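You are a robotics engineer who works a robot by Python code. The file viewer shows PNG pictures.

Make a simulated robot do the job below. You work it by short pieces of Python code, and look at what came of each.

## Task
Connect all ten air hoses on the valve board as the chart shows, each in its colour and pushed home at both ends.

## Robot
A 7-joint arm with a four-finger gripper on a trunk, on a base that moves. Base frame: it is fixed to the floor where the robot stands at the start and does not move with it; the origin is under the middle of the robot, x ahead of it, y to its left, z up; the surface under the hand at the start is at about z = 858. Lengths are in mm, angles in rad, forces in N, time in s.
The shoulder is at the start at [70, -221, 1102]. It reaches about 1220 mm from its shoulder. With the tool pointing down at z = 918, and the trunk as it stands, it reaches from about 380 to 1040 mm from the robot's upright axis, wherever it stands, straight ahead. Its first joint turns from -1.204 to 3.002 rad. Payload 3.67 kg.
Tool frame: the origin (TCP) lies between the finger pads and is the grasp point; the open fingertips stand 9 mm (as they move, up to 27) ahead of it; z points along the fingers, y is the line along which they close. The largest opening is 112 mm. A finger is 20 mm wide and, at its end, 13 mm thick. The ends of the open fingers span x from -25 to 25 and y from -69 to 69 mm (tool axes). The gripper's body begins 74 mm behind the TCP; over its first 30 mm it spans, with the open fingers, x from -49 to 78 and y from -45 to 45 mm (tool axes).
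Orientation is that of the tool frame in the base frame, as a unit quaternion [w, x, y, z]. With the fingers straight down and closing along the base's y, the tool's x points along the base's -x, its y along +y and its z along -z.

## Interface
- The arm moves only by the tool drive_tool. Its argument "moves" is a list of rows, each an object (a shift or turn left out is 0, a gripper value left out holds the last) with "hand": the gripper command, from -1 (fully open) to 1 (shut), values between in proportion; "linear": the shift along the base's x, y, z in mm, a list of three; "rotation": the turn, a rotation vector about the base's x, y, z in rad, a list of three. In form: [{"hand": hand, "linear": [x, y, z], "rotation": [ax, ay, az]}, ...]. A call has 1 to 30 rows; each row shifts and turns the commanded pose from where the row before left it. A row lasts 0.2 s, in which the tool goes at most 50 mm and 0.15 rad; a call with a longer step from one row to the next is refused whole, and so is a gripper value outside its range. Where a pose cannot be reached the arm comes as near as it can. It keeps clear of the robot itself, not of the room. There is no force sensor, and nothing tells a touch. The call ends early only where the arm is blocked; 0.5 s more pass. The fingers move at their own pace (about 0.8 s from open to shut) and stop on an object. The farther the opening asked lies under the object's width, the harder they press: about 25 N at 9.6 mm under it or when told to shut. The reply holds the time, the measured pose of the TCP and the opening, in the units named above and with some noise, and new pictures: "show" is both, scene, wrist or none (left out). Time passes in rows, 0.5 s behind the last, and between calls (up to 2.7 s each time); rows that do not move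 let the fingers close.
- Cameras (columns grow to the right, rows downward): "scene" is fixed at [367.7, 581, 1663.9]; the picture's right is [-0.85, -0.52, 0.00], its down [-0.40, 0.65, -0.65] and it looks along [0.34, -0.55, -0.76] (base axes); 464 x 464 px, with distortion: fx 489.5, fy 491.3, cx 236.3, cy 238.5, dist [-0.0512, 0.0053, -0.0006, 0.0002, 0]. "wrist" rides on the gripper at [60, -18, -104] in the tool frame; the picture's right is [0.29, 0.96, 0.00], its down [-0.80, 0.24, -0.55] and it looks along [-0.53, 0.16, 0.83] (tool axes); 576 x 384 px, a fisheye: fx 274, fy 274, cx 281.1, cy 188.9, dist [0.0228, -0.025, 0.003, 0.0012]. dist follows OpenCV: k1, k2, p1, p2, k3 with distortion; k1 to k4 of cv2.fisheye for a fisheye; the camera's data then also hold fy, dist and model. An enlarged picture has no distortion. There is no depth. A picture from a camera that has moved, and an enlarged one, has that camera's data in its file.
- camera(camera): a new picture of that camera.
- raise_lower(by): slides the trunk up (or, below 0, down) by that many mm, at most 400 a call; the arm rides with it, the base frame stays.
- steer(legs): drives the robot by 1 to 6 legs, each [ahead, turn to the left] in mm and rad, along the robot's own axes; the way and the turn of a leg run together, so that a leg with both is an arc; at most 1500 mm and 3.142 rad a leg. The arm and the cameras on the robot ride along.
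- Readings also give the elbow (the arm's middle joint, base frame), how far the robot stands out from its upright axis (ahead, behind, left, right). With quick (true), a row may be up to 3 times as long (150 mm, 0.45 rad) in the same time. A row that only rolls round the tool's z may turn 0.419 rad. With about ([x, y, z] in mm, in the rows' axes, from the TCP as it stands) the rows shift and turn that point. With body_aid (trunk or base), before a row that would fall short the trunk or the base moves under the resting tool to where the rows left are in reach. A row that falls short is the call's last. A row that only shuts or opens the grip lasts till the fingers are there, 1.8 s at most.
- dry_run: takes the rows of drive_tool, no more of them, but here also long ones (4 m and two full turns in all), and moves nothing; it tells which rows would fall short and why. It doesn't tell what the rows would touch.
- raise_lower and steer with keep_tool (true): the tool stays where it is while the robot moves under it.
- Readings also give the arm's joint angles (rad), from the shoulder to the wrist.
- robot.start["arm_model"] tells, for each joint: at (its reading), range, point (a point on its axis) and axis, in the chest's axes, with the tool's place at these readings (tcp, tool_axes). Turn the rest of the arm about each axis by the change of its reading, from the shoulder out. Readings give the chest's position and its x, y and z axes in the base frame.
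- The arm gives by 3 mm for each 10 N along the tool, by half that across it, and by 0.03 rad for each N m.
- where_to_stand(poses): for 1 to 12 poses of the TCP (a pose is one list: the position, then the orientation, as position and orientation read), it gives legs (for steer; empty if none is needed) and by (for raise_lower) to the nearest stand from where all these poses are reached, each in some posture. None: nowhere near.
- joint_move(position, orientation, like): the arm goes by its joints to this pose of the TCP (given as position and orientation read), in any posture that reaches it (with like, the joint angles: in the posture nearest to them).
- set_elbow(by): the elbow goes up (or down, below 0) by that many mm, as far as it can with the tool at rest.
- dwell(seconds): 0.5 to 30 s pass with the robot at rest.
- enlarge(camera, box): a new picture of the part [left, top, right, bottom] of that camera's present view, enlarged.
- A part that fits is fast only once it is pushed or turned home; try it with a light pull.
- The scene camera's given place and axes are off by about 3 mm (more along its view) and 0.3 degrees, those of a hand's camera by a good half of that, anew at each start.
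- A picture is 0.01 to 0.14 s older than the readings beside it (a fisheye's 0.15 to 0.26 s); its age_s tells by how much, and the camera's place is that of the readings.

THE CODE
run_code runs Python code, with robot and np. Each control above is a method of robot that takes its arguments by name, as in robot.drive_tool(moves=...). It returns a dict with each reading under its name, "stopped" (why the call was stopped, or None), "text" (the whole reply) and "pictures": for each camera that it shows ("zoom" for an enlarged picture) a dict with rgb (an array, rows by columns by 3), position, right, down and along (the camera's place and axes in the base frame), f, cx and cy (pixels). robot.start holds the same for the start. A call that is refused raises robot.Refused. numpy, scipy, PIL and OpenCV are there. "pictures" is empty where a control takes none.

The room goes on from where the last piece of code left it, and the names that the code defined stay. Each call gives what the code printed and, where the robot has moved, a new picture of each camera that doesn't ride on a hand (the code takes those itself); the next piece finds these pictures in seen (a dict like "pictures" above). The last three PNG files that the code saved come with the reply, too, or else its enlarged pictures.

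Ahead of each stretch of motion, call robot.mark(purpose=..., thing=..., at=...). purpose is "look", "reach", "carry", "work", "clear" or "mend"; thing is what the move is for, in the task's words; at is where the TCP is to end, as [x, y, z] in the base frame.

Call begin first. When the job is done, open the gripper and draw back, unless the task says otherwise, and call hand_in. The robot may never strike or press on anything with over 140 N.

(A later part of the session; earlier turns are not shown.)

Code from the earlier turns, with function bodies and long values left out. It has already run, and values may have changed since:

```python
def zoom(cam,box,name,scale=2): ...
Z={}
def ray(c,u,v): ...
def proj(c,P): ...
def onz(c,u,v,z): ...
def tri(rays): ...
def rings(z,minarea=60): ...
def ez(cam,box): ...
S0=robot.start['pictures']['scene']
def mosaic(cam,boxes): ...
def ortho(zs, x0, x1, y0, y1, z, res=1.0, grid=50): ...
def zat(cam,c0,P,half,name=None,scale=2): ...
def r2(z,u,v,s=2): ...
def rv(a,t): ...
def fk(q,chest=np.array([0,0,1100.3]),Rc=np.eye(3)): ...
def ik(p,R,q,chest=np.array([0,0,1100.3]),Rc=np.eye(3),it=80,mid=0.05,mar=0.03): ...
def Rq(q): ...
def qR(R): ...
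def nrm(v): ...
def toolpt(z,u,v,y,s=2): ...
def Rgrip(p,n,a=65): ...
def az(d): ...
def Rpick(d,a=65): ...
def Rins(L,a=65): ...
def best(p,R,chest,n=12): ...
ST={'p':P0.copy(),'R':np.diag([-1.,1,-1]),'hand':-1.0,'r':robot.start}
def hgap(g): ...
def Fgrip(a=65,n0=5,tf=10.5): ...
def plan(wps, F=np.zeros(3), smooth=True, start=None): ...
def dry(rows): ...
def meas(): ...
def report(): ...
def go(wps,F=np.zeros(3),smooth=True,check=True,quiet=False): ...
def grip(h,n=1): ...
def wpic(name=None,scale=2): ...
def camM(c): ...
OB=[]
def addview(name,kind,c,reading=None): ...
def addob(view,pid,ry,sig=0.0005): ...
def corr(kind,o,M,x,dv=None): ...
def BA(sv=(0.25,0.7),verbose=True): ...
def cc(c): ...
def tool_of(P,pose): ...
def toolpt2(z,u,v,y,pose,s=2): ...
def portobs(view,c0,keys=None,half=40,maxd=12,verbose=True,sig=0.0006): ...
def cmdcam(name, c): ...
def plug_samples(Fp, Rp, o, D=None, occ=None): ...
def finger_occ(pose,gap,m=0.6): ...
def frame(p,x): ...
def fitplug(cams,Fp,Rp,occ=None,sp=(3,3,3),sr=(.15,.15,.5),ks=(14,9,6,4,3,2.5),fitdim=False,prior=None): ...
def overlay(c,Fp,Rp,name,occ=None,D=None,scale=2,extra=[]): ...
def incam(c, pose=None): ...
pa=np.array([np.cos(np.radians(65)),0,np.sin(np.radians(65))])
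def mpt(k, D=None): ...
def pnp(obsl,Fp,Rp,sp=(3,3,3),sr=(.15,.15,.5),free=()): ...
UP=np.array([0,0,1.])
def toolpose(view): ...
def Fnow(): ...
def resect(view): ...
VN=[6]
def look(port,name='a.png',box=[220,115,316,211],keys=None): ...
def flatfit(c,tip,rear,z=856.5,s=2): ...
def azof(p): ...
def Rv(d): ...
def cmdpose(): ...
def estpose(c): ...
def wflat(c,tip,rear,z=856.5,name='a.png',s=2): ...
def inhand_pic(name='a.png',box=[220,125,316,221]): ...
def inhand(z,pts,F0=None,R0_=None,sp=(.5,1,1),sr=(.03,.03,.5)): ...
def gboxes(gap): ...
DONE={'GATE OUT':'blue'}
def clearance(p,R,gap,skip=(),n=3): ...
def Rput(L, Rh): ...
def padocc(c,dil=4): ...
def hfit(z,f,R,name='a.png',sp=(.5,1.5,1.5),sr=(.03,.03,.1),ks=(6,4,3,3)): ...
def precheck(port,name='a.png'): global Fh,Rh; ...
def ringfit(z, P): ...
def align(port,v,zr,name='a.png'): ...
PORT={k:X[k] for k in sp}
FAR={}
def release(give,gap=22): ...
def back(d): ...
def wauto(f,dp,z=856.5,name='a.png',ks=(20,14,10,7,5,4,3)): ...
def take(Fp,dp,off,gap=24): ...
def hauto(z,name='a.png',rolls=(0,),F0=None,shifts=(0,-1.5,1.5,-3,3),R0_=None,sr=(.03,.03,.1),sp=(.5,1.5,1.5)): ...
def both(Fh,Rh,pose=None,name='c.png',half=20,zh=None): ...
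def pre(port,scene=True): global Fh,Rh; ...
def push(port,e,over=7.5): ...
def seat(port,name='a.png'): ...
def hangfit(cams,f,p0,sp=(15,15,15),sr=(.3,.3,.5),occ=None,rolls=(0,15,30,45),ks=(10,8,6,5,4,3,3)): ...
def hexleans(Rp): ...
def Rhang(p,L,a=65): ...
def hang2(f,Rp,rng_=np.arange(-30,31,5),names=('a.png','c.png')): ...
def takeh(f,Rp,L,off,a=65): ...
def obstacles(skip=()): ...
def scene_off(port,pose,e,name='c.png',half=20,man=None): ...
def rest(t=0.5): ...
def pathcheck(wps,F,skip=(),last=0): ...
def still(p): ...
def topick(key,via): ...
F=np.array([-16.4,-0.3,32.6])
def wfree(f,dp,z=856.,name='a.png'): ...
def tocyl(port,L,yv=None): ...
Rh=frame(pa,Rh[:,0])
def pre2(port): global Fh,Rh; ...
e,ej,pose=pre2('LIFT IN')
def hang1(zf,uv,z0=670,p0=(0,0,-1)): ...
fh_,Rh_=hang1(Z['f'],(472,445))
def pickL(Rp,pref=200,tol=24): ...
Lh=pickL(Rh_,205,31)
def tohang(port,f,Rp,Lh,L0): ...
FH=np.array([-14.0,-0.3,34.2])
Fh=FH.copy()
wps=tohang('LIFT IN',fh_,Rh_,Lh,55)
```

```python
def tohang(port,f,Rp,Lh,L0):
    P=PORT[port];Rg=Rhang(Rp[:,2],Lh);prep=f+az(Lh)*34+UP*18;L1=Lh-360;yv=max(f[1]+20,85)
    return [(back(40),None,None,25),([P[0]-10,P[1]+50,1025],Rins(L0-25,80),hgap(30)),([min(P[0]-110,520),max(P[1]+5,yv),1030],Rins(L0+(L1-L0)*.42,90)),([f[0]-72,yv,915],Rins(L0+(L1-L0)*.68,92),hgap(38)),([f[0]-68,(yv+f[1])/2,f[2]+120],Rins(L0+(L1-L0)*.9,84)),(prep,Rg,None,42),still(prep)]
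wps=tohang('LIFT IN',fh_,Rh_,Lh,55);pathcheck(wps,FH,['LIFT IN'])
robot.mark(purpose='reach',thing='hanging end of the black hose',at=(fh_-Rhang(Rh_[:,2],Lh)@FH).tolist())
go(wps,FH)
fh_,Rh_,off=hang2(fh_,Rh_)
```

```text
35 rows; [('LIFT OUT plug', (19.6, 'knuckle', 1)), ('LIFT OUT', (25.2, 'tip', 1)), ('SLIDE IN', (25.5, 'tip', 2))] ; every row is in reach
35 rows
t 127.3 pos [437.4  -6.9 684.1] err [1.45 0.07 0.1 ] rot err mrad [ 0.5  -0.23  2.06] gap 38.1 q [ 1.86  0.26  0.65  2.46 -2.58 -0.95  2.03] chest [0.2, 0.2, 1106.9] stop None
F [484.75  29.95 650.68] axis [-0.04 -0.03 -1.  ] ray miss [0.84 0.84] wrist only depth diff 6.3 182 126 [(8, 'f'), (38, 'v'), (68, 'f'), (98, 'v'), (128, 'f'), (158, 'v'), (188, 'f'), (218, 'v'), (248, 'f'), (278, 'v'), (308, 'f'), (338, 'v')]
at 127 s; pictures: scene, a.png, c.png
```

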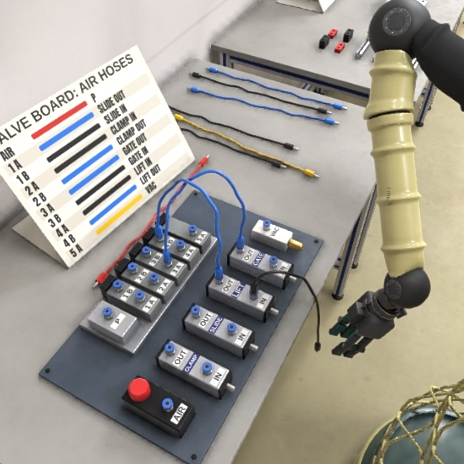

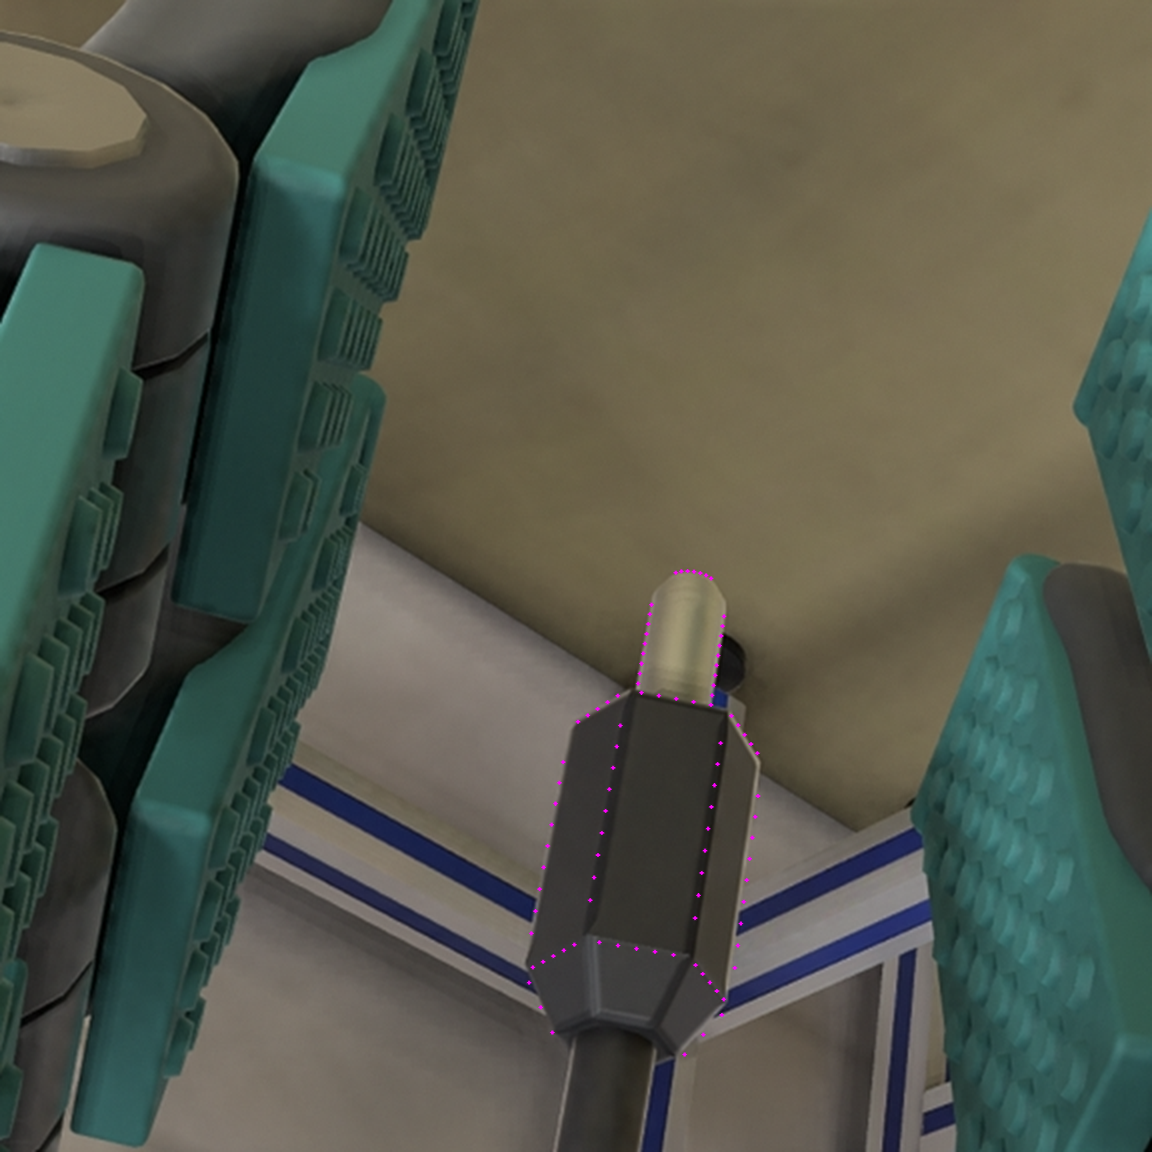

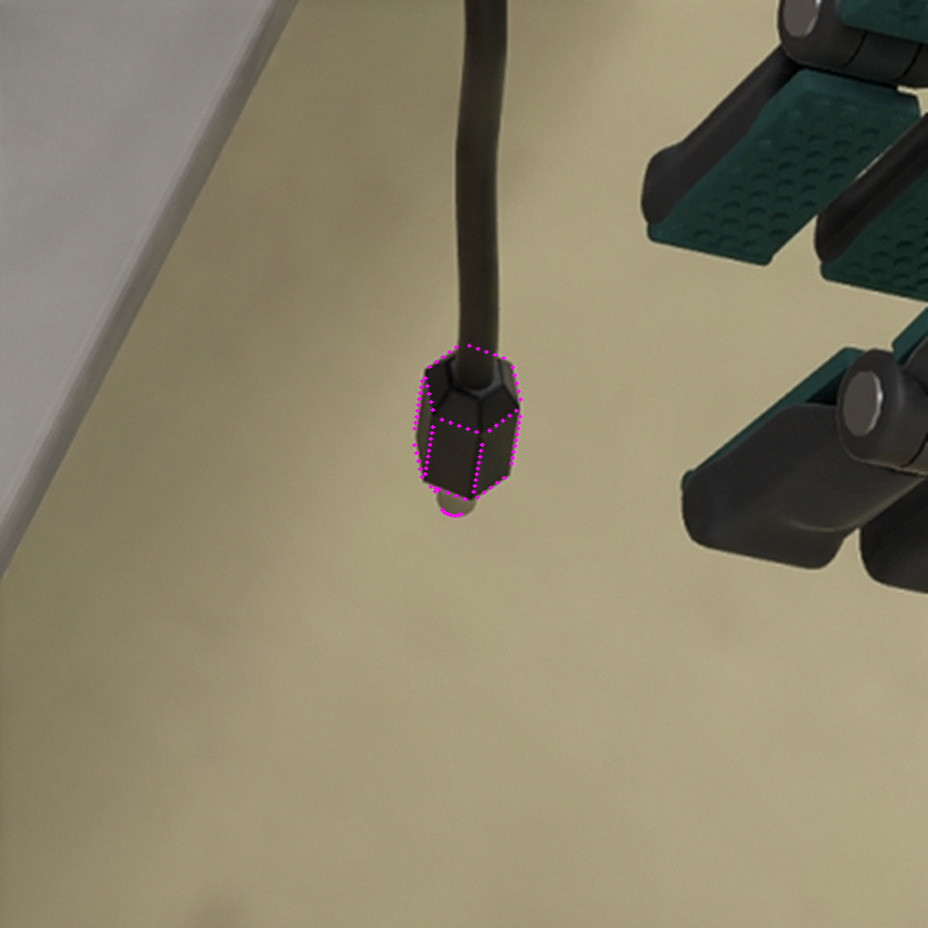

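```python
cw=incam(wpic(),cmdpose());fh_=fh_+nrm(fh_-cw['position'])*0.8
Fh,Rh=takeh(fh_,Rh_,216,off)
Fb=both(Fh,Rh);print(Fb)
```

```text
6 rows
t 128.7 pos [464.6  15.3 677.4] err [ 1.02 -0.06  0.47] rot err mrad [ 5.5  -3.63 -2.78] gap 26.6 q [ 1.88  0.23  0.65  2.39 -2.57 -0.87  1.95] chest [0.5, -0.0, 1106.9] stop None
t 129.3 pos [464.6  15.2 677.3] err [ 1.02 -0.16  0.37] rot err mrad [ 5.5  -3.63 -2.78] gap 15.2 q [ 1.88  0.23  0.65  2.39 -2.57 -0.87  1.95] chest [0.5, 0.1, 1106.9] stop None
edge Fh [-14.13  -0.06  34.48] a 64.3 side 1.2 55 41 [0.31 0.14 0.27]
depth shift -0.4 score [ 8.  9.  8.  8.  7.  8.  7.  6. 11. 17. 11.  8.  7.  6.  5.  3.  2.  2.  2.  2.  2.] n 62
[-13.95  -0.1   34.13]
at 129 s; pictures: scene, a.png, c.png
```

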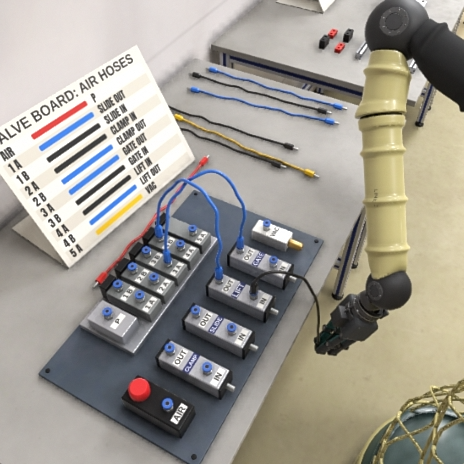

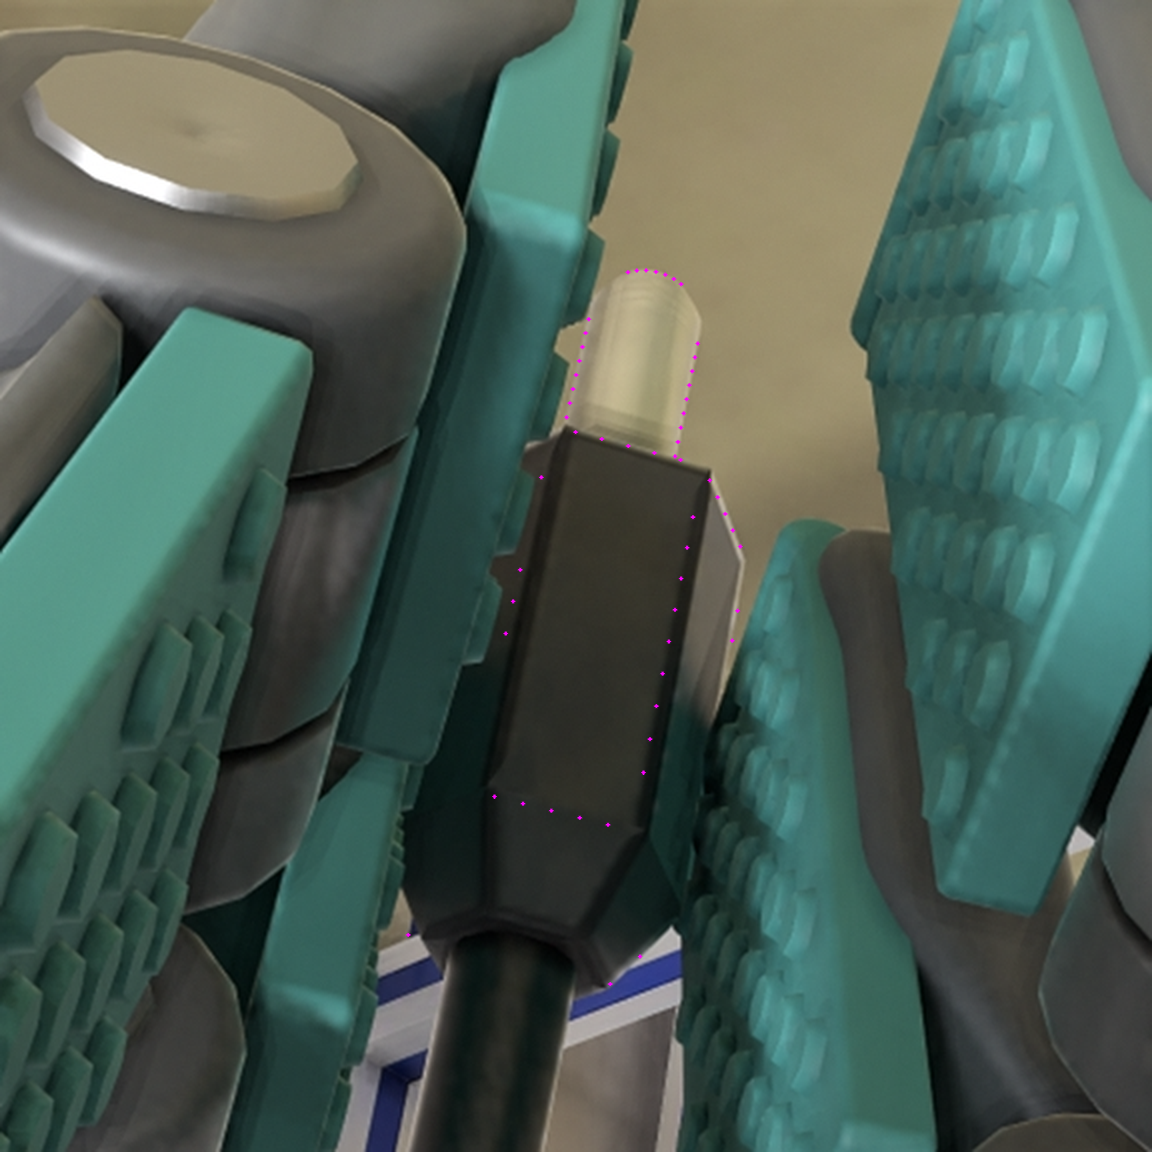

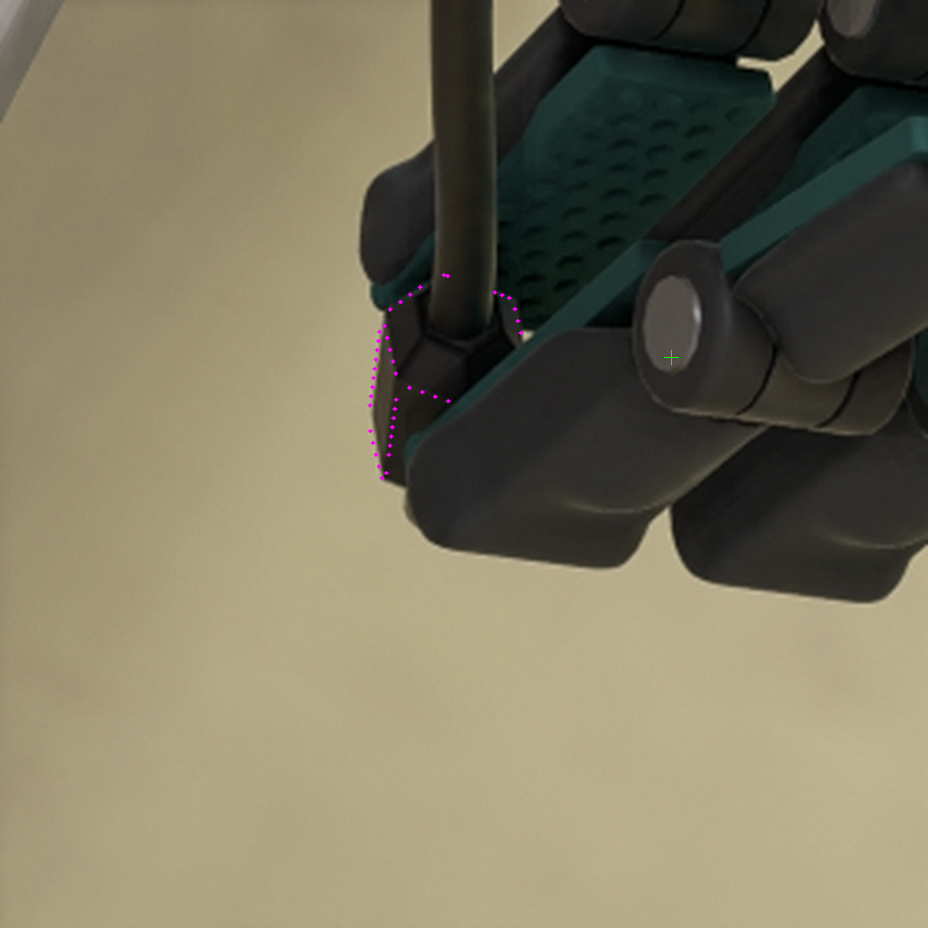

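```python
Fh=(Fh+Fb)/2;P=PORT['4A'];f=Fnow()
for L in(-35,-39,-43,-47,-130):print(L,clearance(P-Rput(L,Rh)@Fh,Rput(L,Rh),21,['4A']))
R=Rput(-41,Rh)
wps=[(f+[-12,15,70],Rput(-142,Rh)),([470,75,900],Rins(-130,80)),([580,70,1115],Rput(-95,Rh)),([730,55,1130],Rput(-60,Rh)),(P+[8,-22,150],R),(P+[2,-4,65],R,None,35),(P+UP*23,None,None,20),still(P+UP*23)]
pathcheck(wps,Fh,['4A'])
```

```text
-35 [(('tip', '4B'), 0.0), (('tip', '5A'), 4.0), (('knuckle', '4B plug'), 4.5)]
-39 [(('tip', '5A'), 2.0), (('tip', '4B'), 2.1), (('knuckle', '4B plug'), 5.6)]
-43 [(('tip', '5A'), 0.0), (('tip', '4B'), 4.5), (('knuckle', '4B plug'), 7.3)]
-47 [(('tip', '5A'), 0.0), (('tip', '4B'), 6.8), (('knuckle', '4B plug'), 8.9)]
-130 [(('tip', '5A'), 0.0), (('tip', '3A plug'), 20.3), (('knuckle', '5A'), 28.9)]
31 rows; [('4B plug', (7.1, 'tip', 29)), ('5A', (13.6, 'tip', 29)), ('edge', (20.2, 'box', 1))] ; every row is in reach
at 129 s; pictures: scene
```

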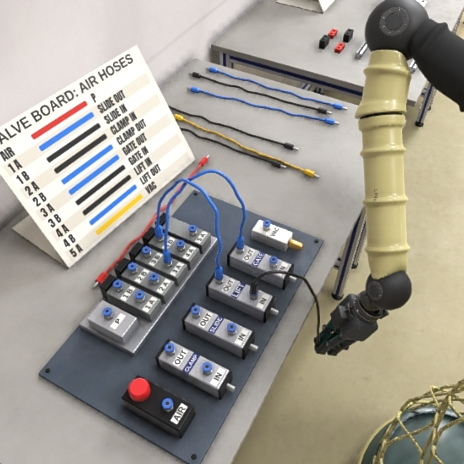

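```python
R=Rput(-39,Rh)
wps=[(f+[-12,15,70],Rput(-142,Rh)),([470,75,900],Rins(-130,80)),([580,70,1115],Rput(-95,Rh)),([730,55,1130],Rput(-60,Rh)),(P+[8,-22,150],R),(P+[2,-4,65],R,None,43),(P+UP*23,None,None,21),still(P+UP*23)]
robot.mark(purpose='carry',thing='black hose to 4A',at=(P-R@Fh).tolist())
go(wps,Fh)
e,ej,pose=pre2('4A')
Z['c']=zoom('scene',[100,130,300,330],'b.png')
```

```text
31 rows
t 135.9 pos [806.5  88.8 966.5] err [ 1.38 -1.44 -1.53] rot err mrad [1.15 4.62 1.91] gap 15.2 q [ 1.79  0.29  1.32  1.27 -0.86 -1.43 -1.58] chest [0.6, 0.1, 1107.5] stop None
V23 ['P', '1B', '1A', '2B', '3B', '5A', 'VAC']
edge Fh [-14.27  -0.09  35.15] a 64.4 side 0.5 49 35 [0.37 0.17 0.32]
wrist depth vs prior 0.9
ring [ 0.77 -0.55] 23 [-0.11 -0.03]
tip-port [ 1.55 -2.45  6.17]
off cmd [ 2.   -2.68 -1.91]
scene shift px [ 4. 15.] score 12.2 vs 5.6 n 87 ring [0.65 1.63] 67 joint e [ 0.86 -1.98  5.43] scene resid [-0.02 -0.06  0.03]
at 136 s; pictures: scene, a.png, c.png, b.png
```

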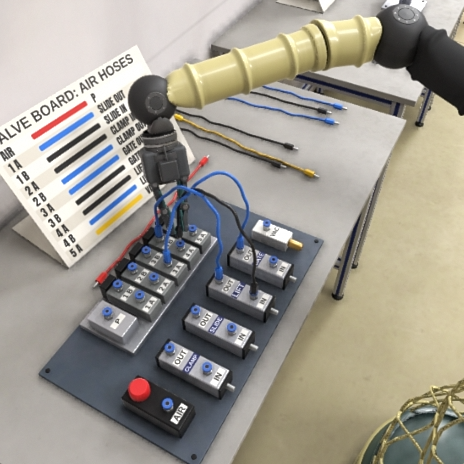

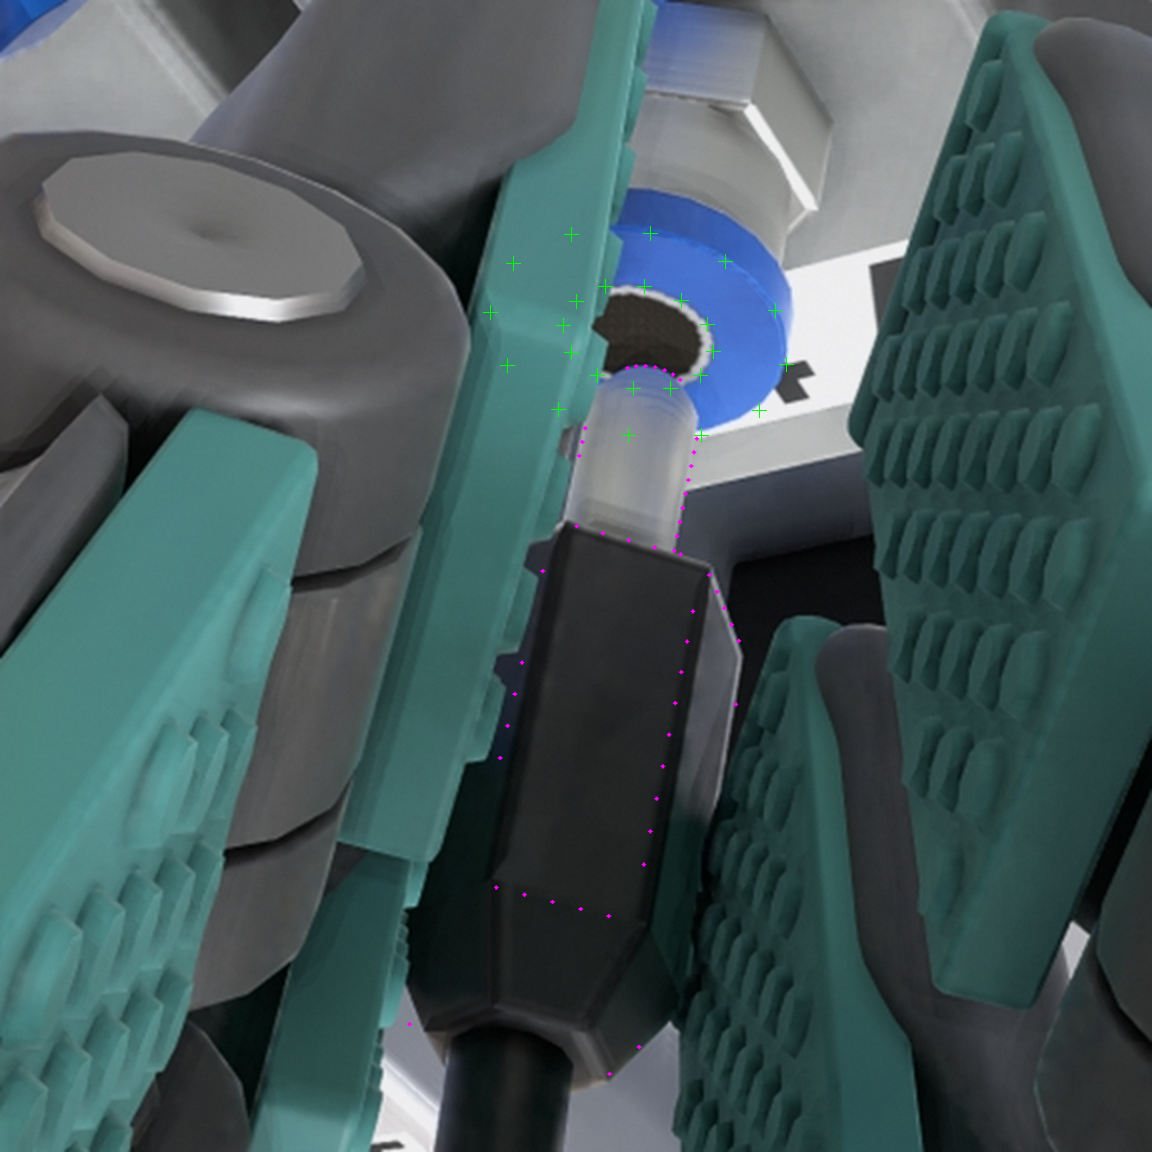

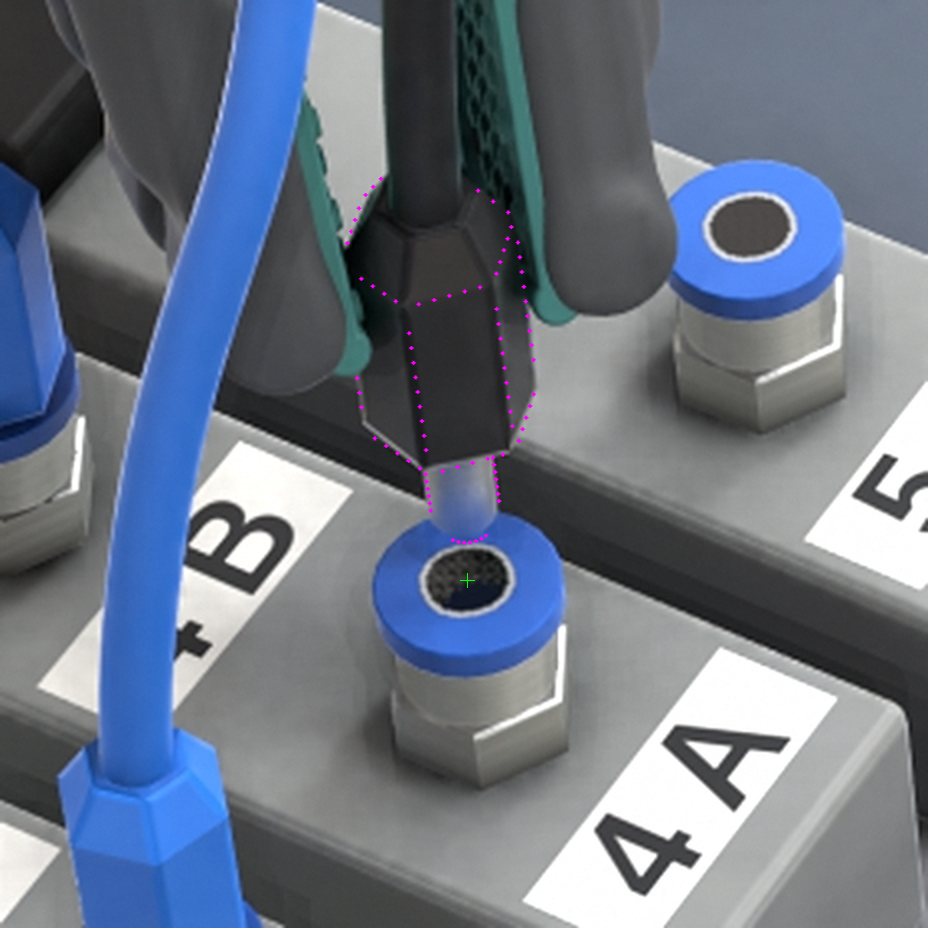

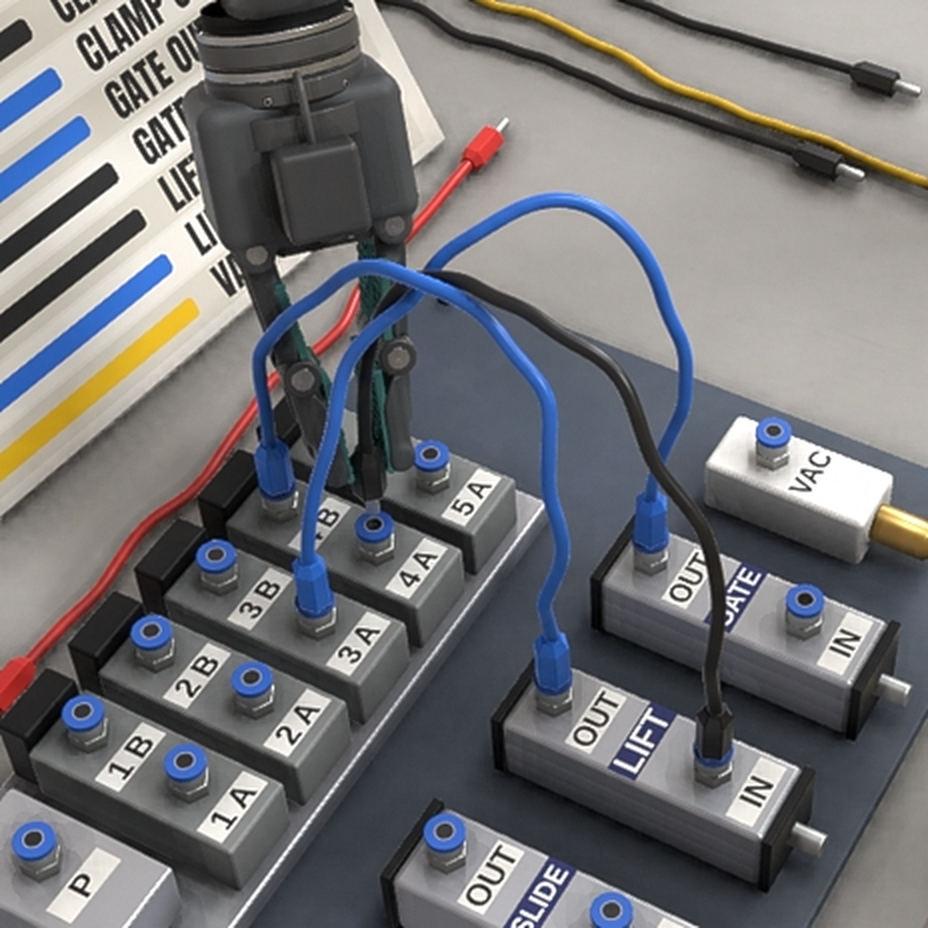

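```python
Fh=Fh+pose[1].T@(ej-e)
push('4A',ej);give=seat('4A')
zs=zat('scene',S0,PORT['4A']+UP*10,25,'c.png')
```

```text
10 rows
t 138.0 pos [805.9  91.7 947.2] err [ 1.64 -0.52  6.82] rot err mrad [ 9.45 10.4   0.7 ] gap 15.2 q [ 1.77  0.29  1.31  1.27 -0.86 -1.41 -1.59] chest [0.1, -1.4, 1106.3] stop None
edge Fh [-14.92  -0.19  36.64] a 63.0 side -0.4 49 32 [0.31 0.13 0.27]
give [ 2.04 -2.97  5.03] port in tool [-14.73  -0.14  35.55] gap by ray -0.43 Fh [-14.5   -0.05  35.81] true [-14.55  -0.26  35.94]
at 138 s; pictures: scene, a.png, c.png
```

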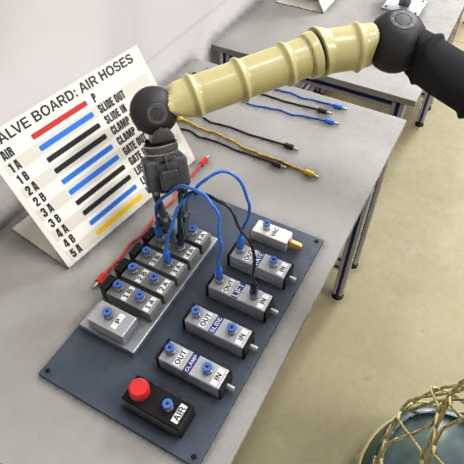

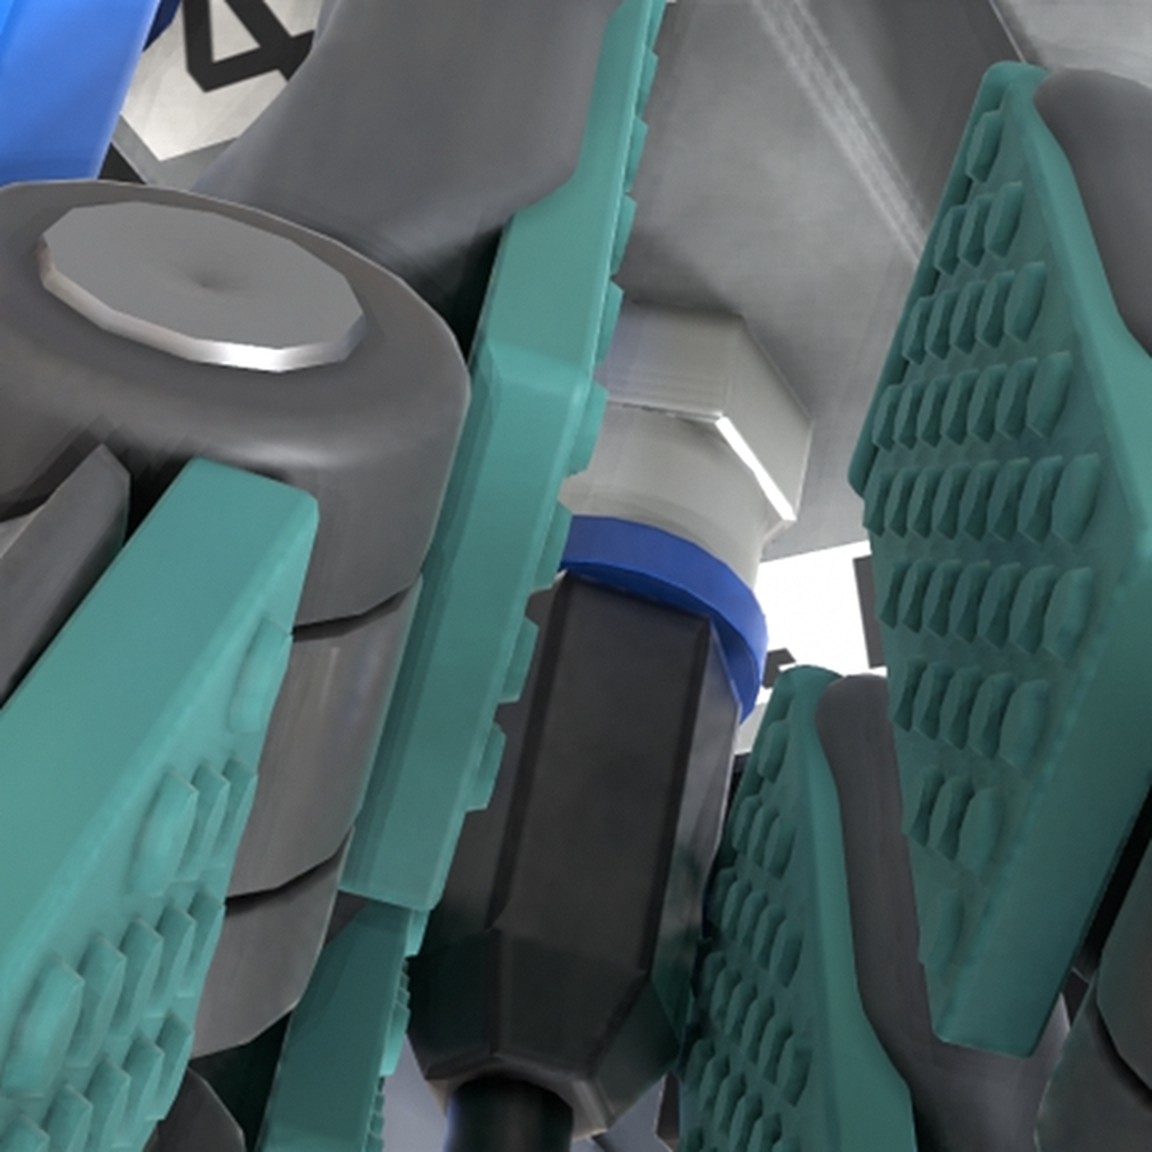

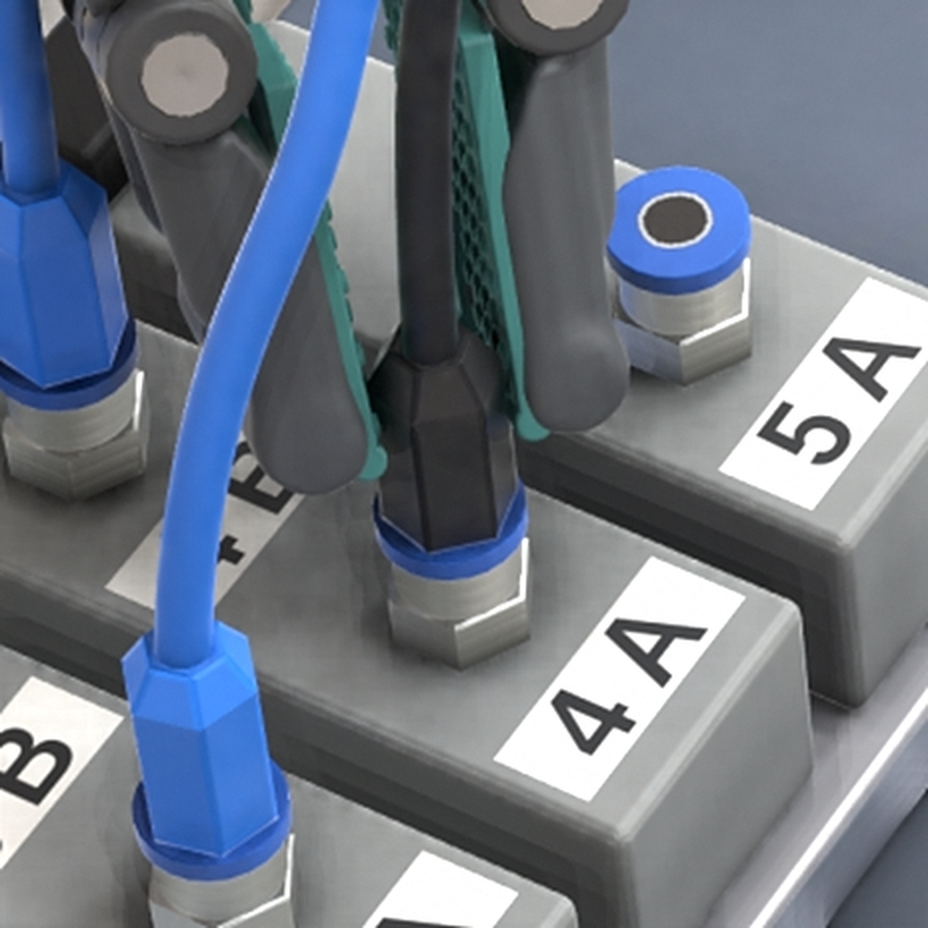

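```python
DONE['4A']='black'
_gb=gboxes
def gboxes(gap): return [b for b in _gb(gap) if b[0]!='box']
robot.mark(purpose='clear',thing='black hose at 4A',at=(ST['p']-ST['R'][:,2]*50).tolist())
release(6.9,20.5)
Fh=F.copy();f,dp=FAR['black320']
wps=topick('black320',[(back(45),None,None,18),([850,20,1020],Rins(-35,78),hgap(24)),([930,-220,1030],Rins(-12,115))])
pathcheck(wps,F,['4A'])
robot.mark(purpose='reach',thing='second black hose, far plug',at=(f-Rpick(dp)@F).tolist())
go(wps,F)
Fp,dp,off,f2=wfree(f,dp)
```

```text
t 139.0 pos [805.6  92.6 944.6] err [ 1.34  0.38 -1.18] rot err mrad [ 1.81  9.04 -2.08] gap 20.5 q [ 1.78  0.29  1.3   1.28 -0.86 -1.41 -1.58] chest [0.6, -0.8, 1107.2] stop None
27 rows; [('4B', (1.4, 'tip', 1)), ('4B plug', (2.4, 'tip', 2)), ('5A', (3.2, 'tip', 1)), ('wall', (24.8, 'tip', 27))] ; every row is in reach
27 rows
t 145.3 pos [1158.7 -321.6  897.8] err [ 2.1   1.23 -1.84] rot err mrad [ 2.88  4.63 -0.57] gap 24.1 q [ 1.62  0.6   1.21  1.05 -2.4  -0.37 -1.98] chest [0.9, -1.7, 1103.7] stop None
F [1186.34 -320.32  856.  ] vs [ 2.2   0.71 -0.48] az 3.1063042023665814 96 76 in tool [-25.66  -0.24  44.29] pose off [ 0.69  0.27 -1.55]
free depth [1187.23 -320.35  854.82] 70
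at 145 s; pictures: scene, b.png, a.png
```

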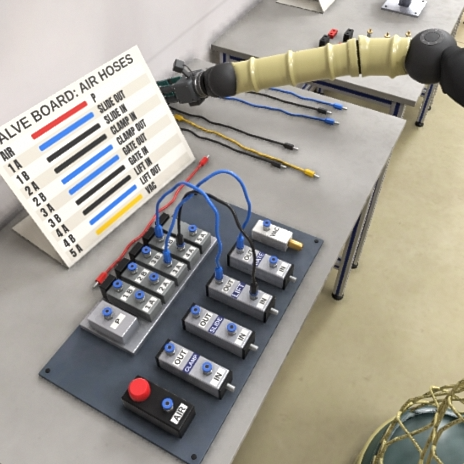

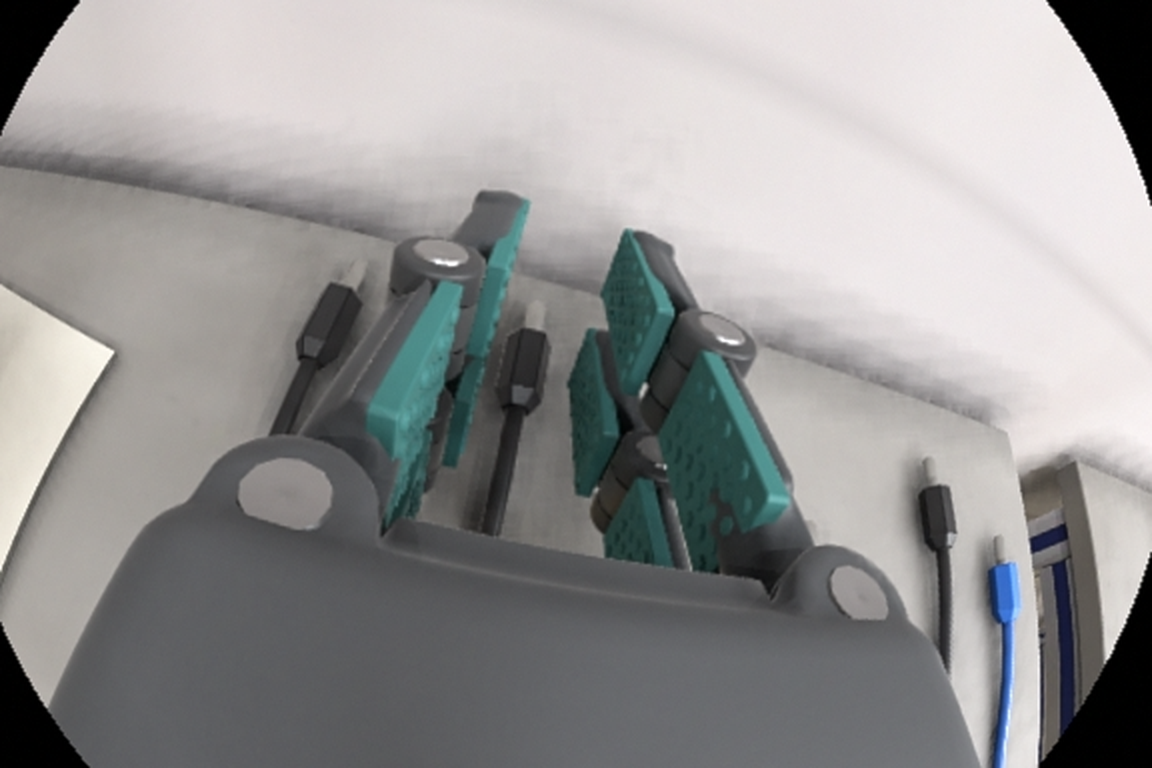

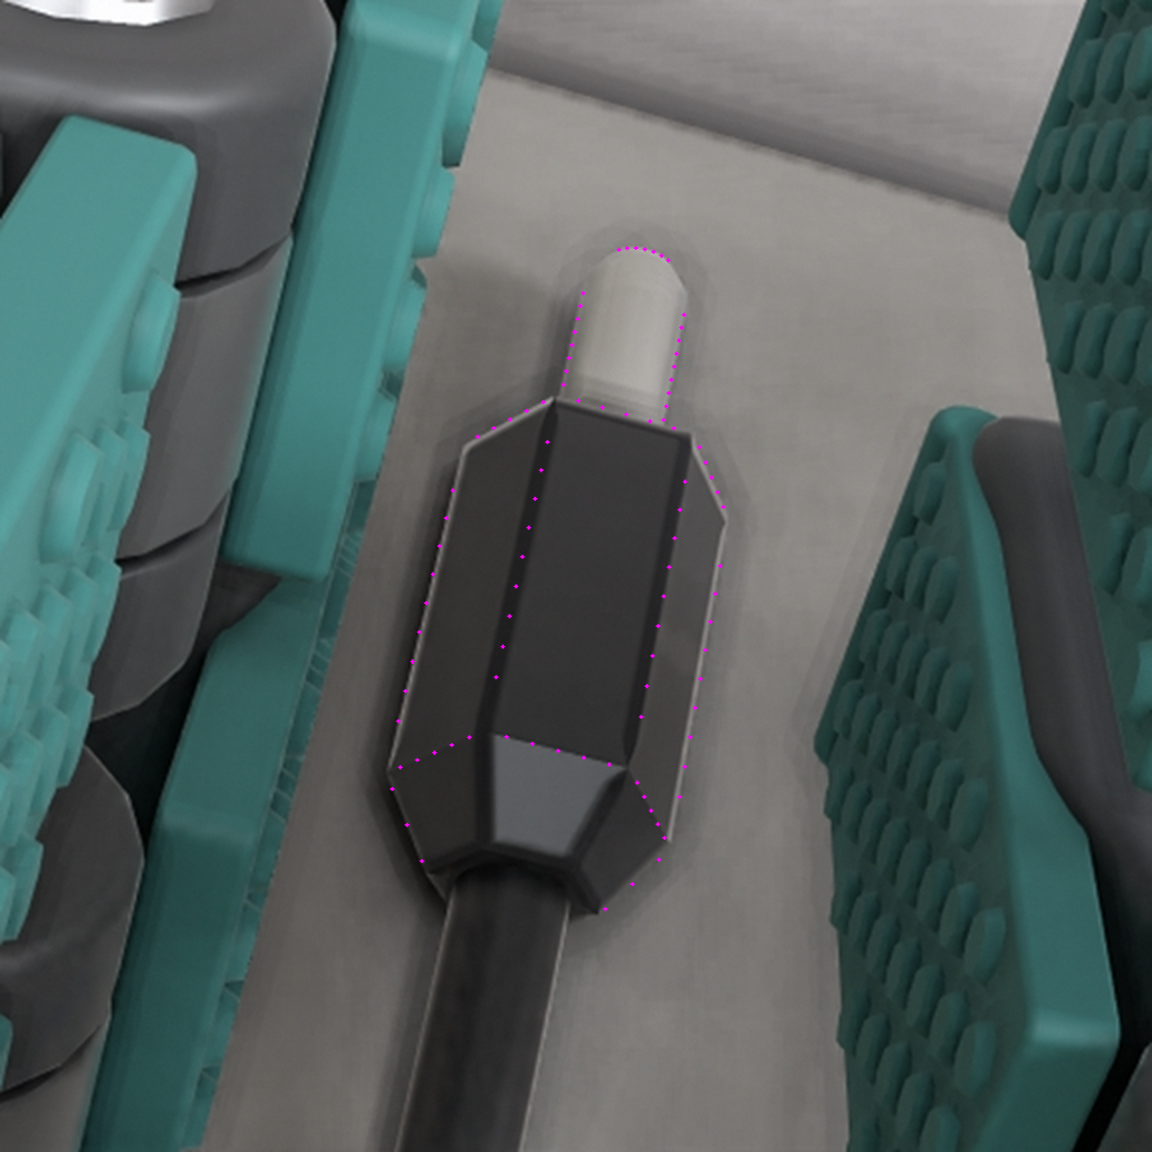

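```python
zh=take((Fp+f2)/2,dp,off);f_,R_=hauto(zh,name=None)
o=zh['position'];d=nrm(f_-o);Fh=o+d*((F-o)@d+0.5);Rh=frame(pa,R_[:,0]);print(Fh)
P=PORT['GATE IN'];R=Rput(-60,Rh);f=Fnow()
wps=[(f+[-10,0,50],Rpick(dp,60),None,30),([1030,-315,1100],Rins(3,100)),([790,-290,1185],Rins(0,72)),([590,-150,1175],Rput(0,Rh)),([568,-20,1075],Rput(-15,Rh)),([590,32,1000],Rput(-45,Rh)),(P+[-3,0,48],R,None,35),(P+UP*23,None,None,15),still(P+UP*23)]
pathcheck(wps,Fh,['GATE IN']);print(clearance(P-R@Fh,R,23,['GATE IN']))
robot.mark(purpose='carry',thing='black hose to GATE IN',at=(P-R@Fh).tolist())
go(wps,Fh)
e,ej,pose=pre2('GATE IN')
Z['c']=zoom('scene',[140,150,400,410],'b.png')
```

```text
5 rows
t 146.5 pos [1166.3 -321.   885.6] err [ 2.77  1.13 -0.  ] rot err mrad [2.07 7.35 1.78] gap 24.1 q [ 1.6   0.58  1.2   1.01 -2.4  -0.35 -1.97] chest [0.9, -1.8, 1103.7] stop None
t 147.1 pos [1166.1 -320.6  886. ] err [2.57 1.53 0.4 ] rot err mrad [3.76 7.4  2.86] gap 15.1 q [ 1.6   0.58  1.2   1.01 -2.4  -0.35 -1.97] chest [0.9, -1.7, 1103.7] stop None
edge Fh [-19.4    0.03  35.57] a 63.2 side -0.5 65 53 [0.09 0.38 0.28]
[-17.68  -0.3   32.46]
38 rows; [('wall', (19.8, 'tip', 1)), ('GATE OUT plug', (38.3, 'tip', 36))] ; every row is in reach
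[(('knuckle', 'GATE OUT plug'), 28.2), (('tip', 'GATE OUT'), 33.0), (('prox', 'GATE OUT plug'), 34.6)]
38 rows
t 155.3 pos [626.8  14.4 957. ] err [ 2.1  -1.26 -0.31] rot err mrad [ 4.43 -3.31 -1.37] gap 15.1 q [ 2.29  0.43  0.77  1.95 -0.52 -0.81 -1.33] chest [0.0, -0.4, 1105.9] stop None
V25 ['1A', '2A', '5A']
edge Fh [-17.26  -0.22  32.19] a 63.5 side 0.1 52 37 [0.1  0.44 0.33]
wrist depth vs prior -0.4
ring [0.8  0.64] 30 [ 0.05 -0.2 ]
tip-port [ 1.58 -2.    7.24]
off cmd [ 1.36 -1.81 -1.06]
scene shift px [ 2. -4.] score 9.1 vs 4.7 n 84 ring [0.74 2.1 ] 70 joint e [ 1.78 -2.31  7.55] scene resid [ 0.06  0.05 -0.02]
at 159 s; pictures: scene, a.png, c.png, b.png
```

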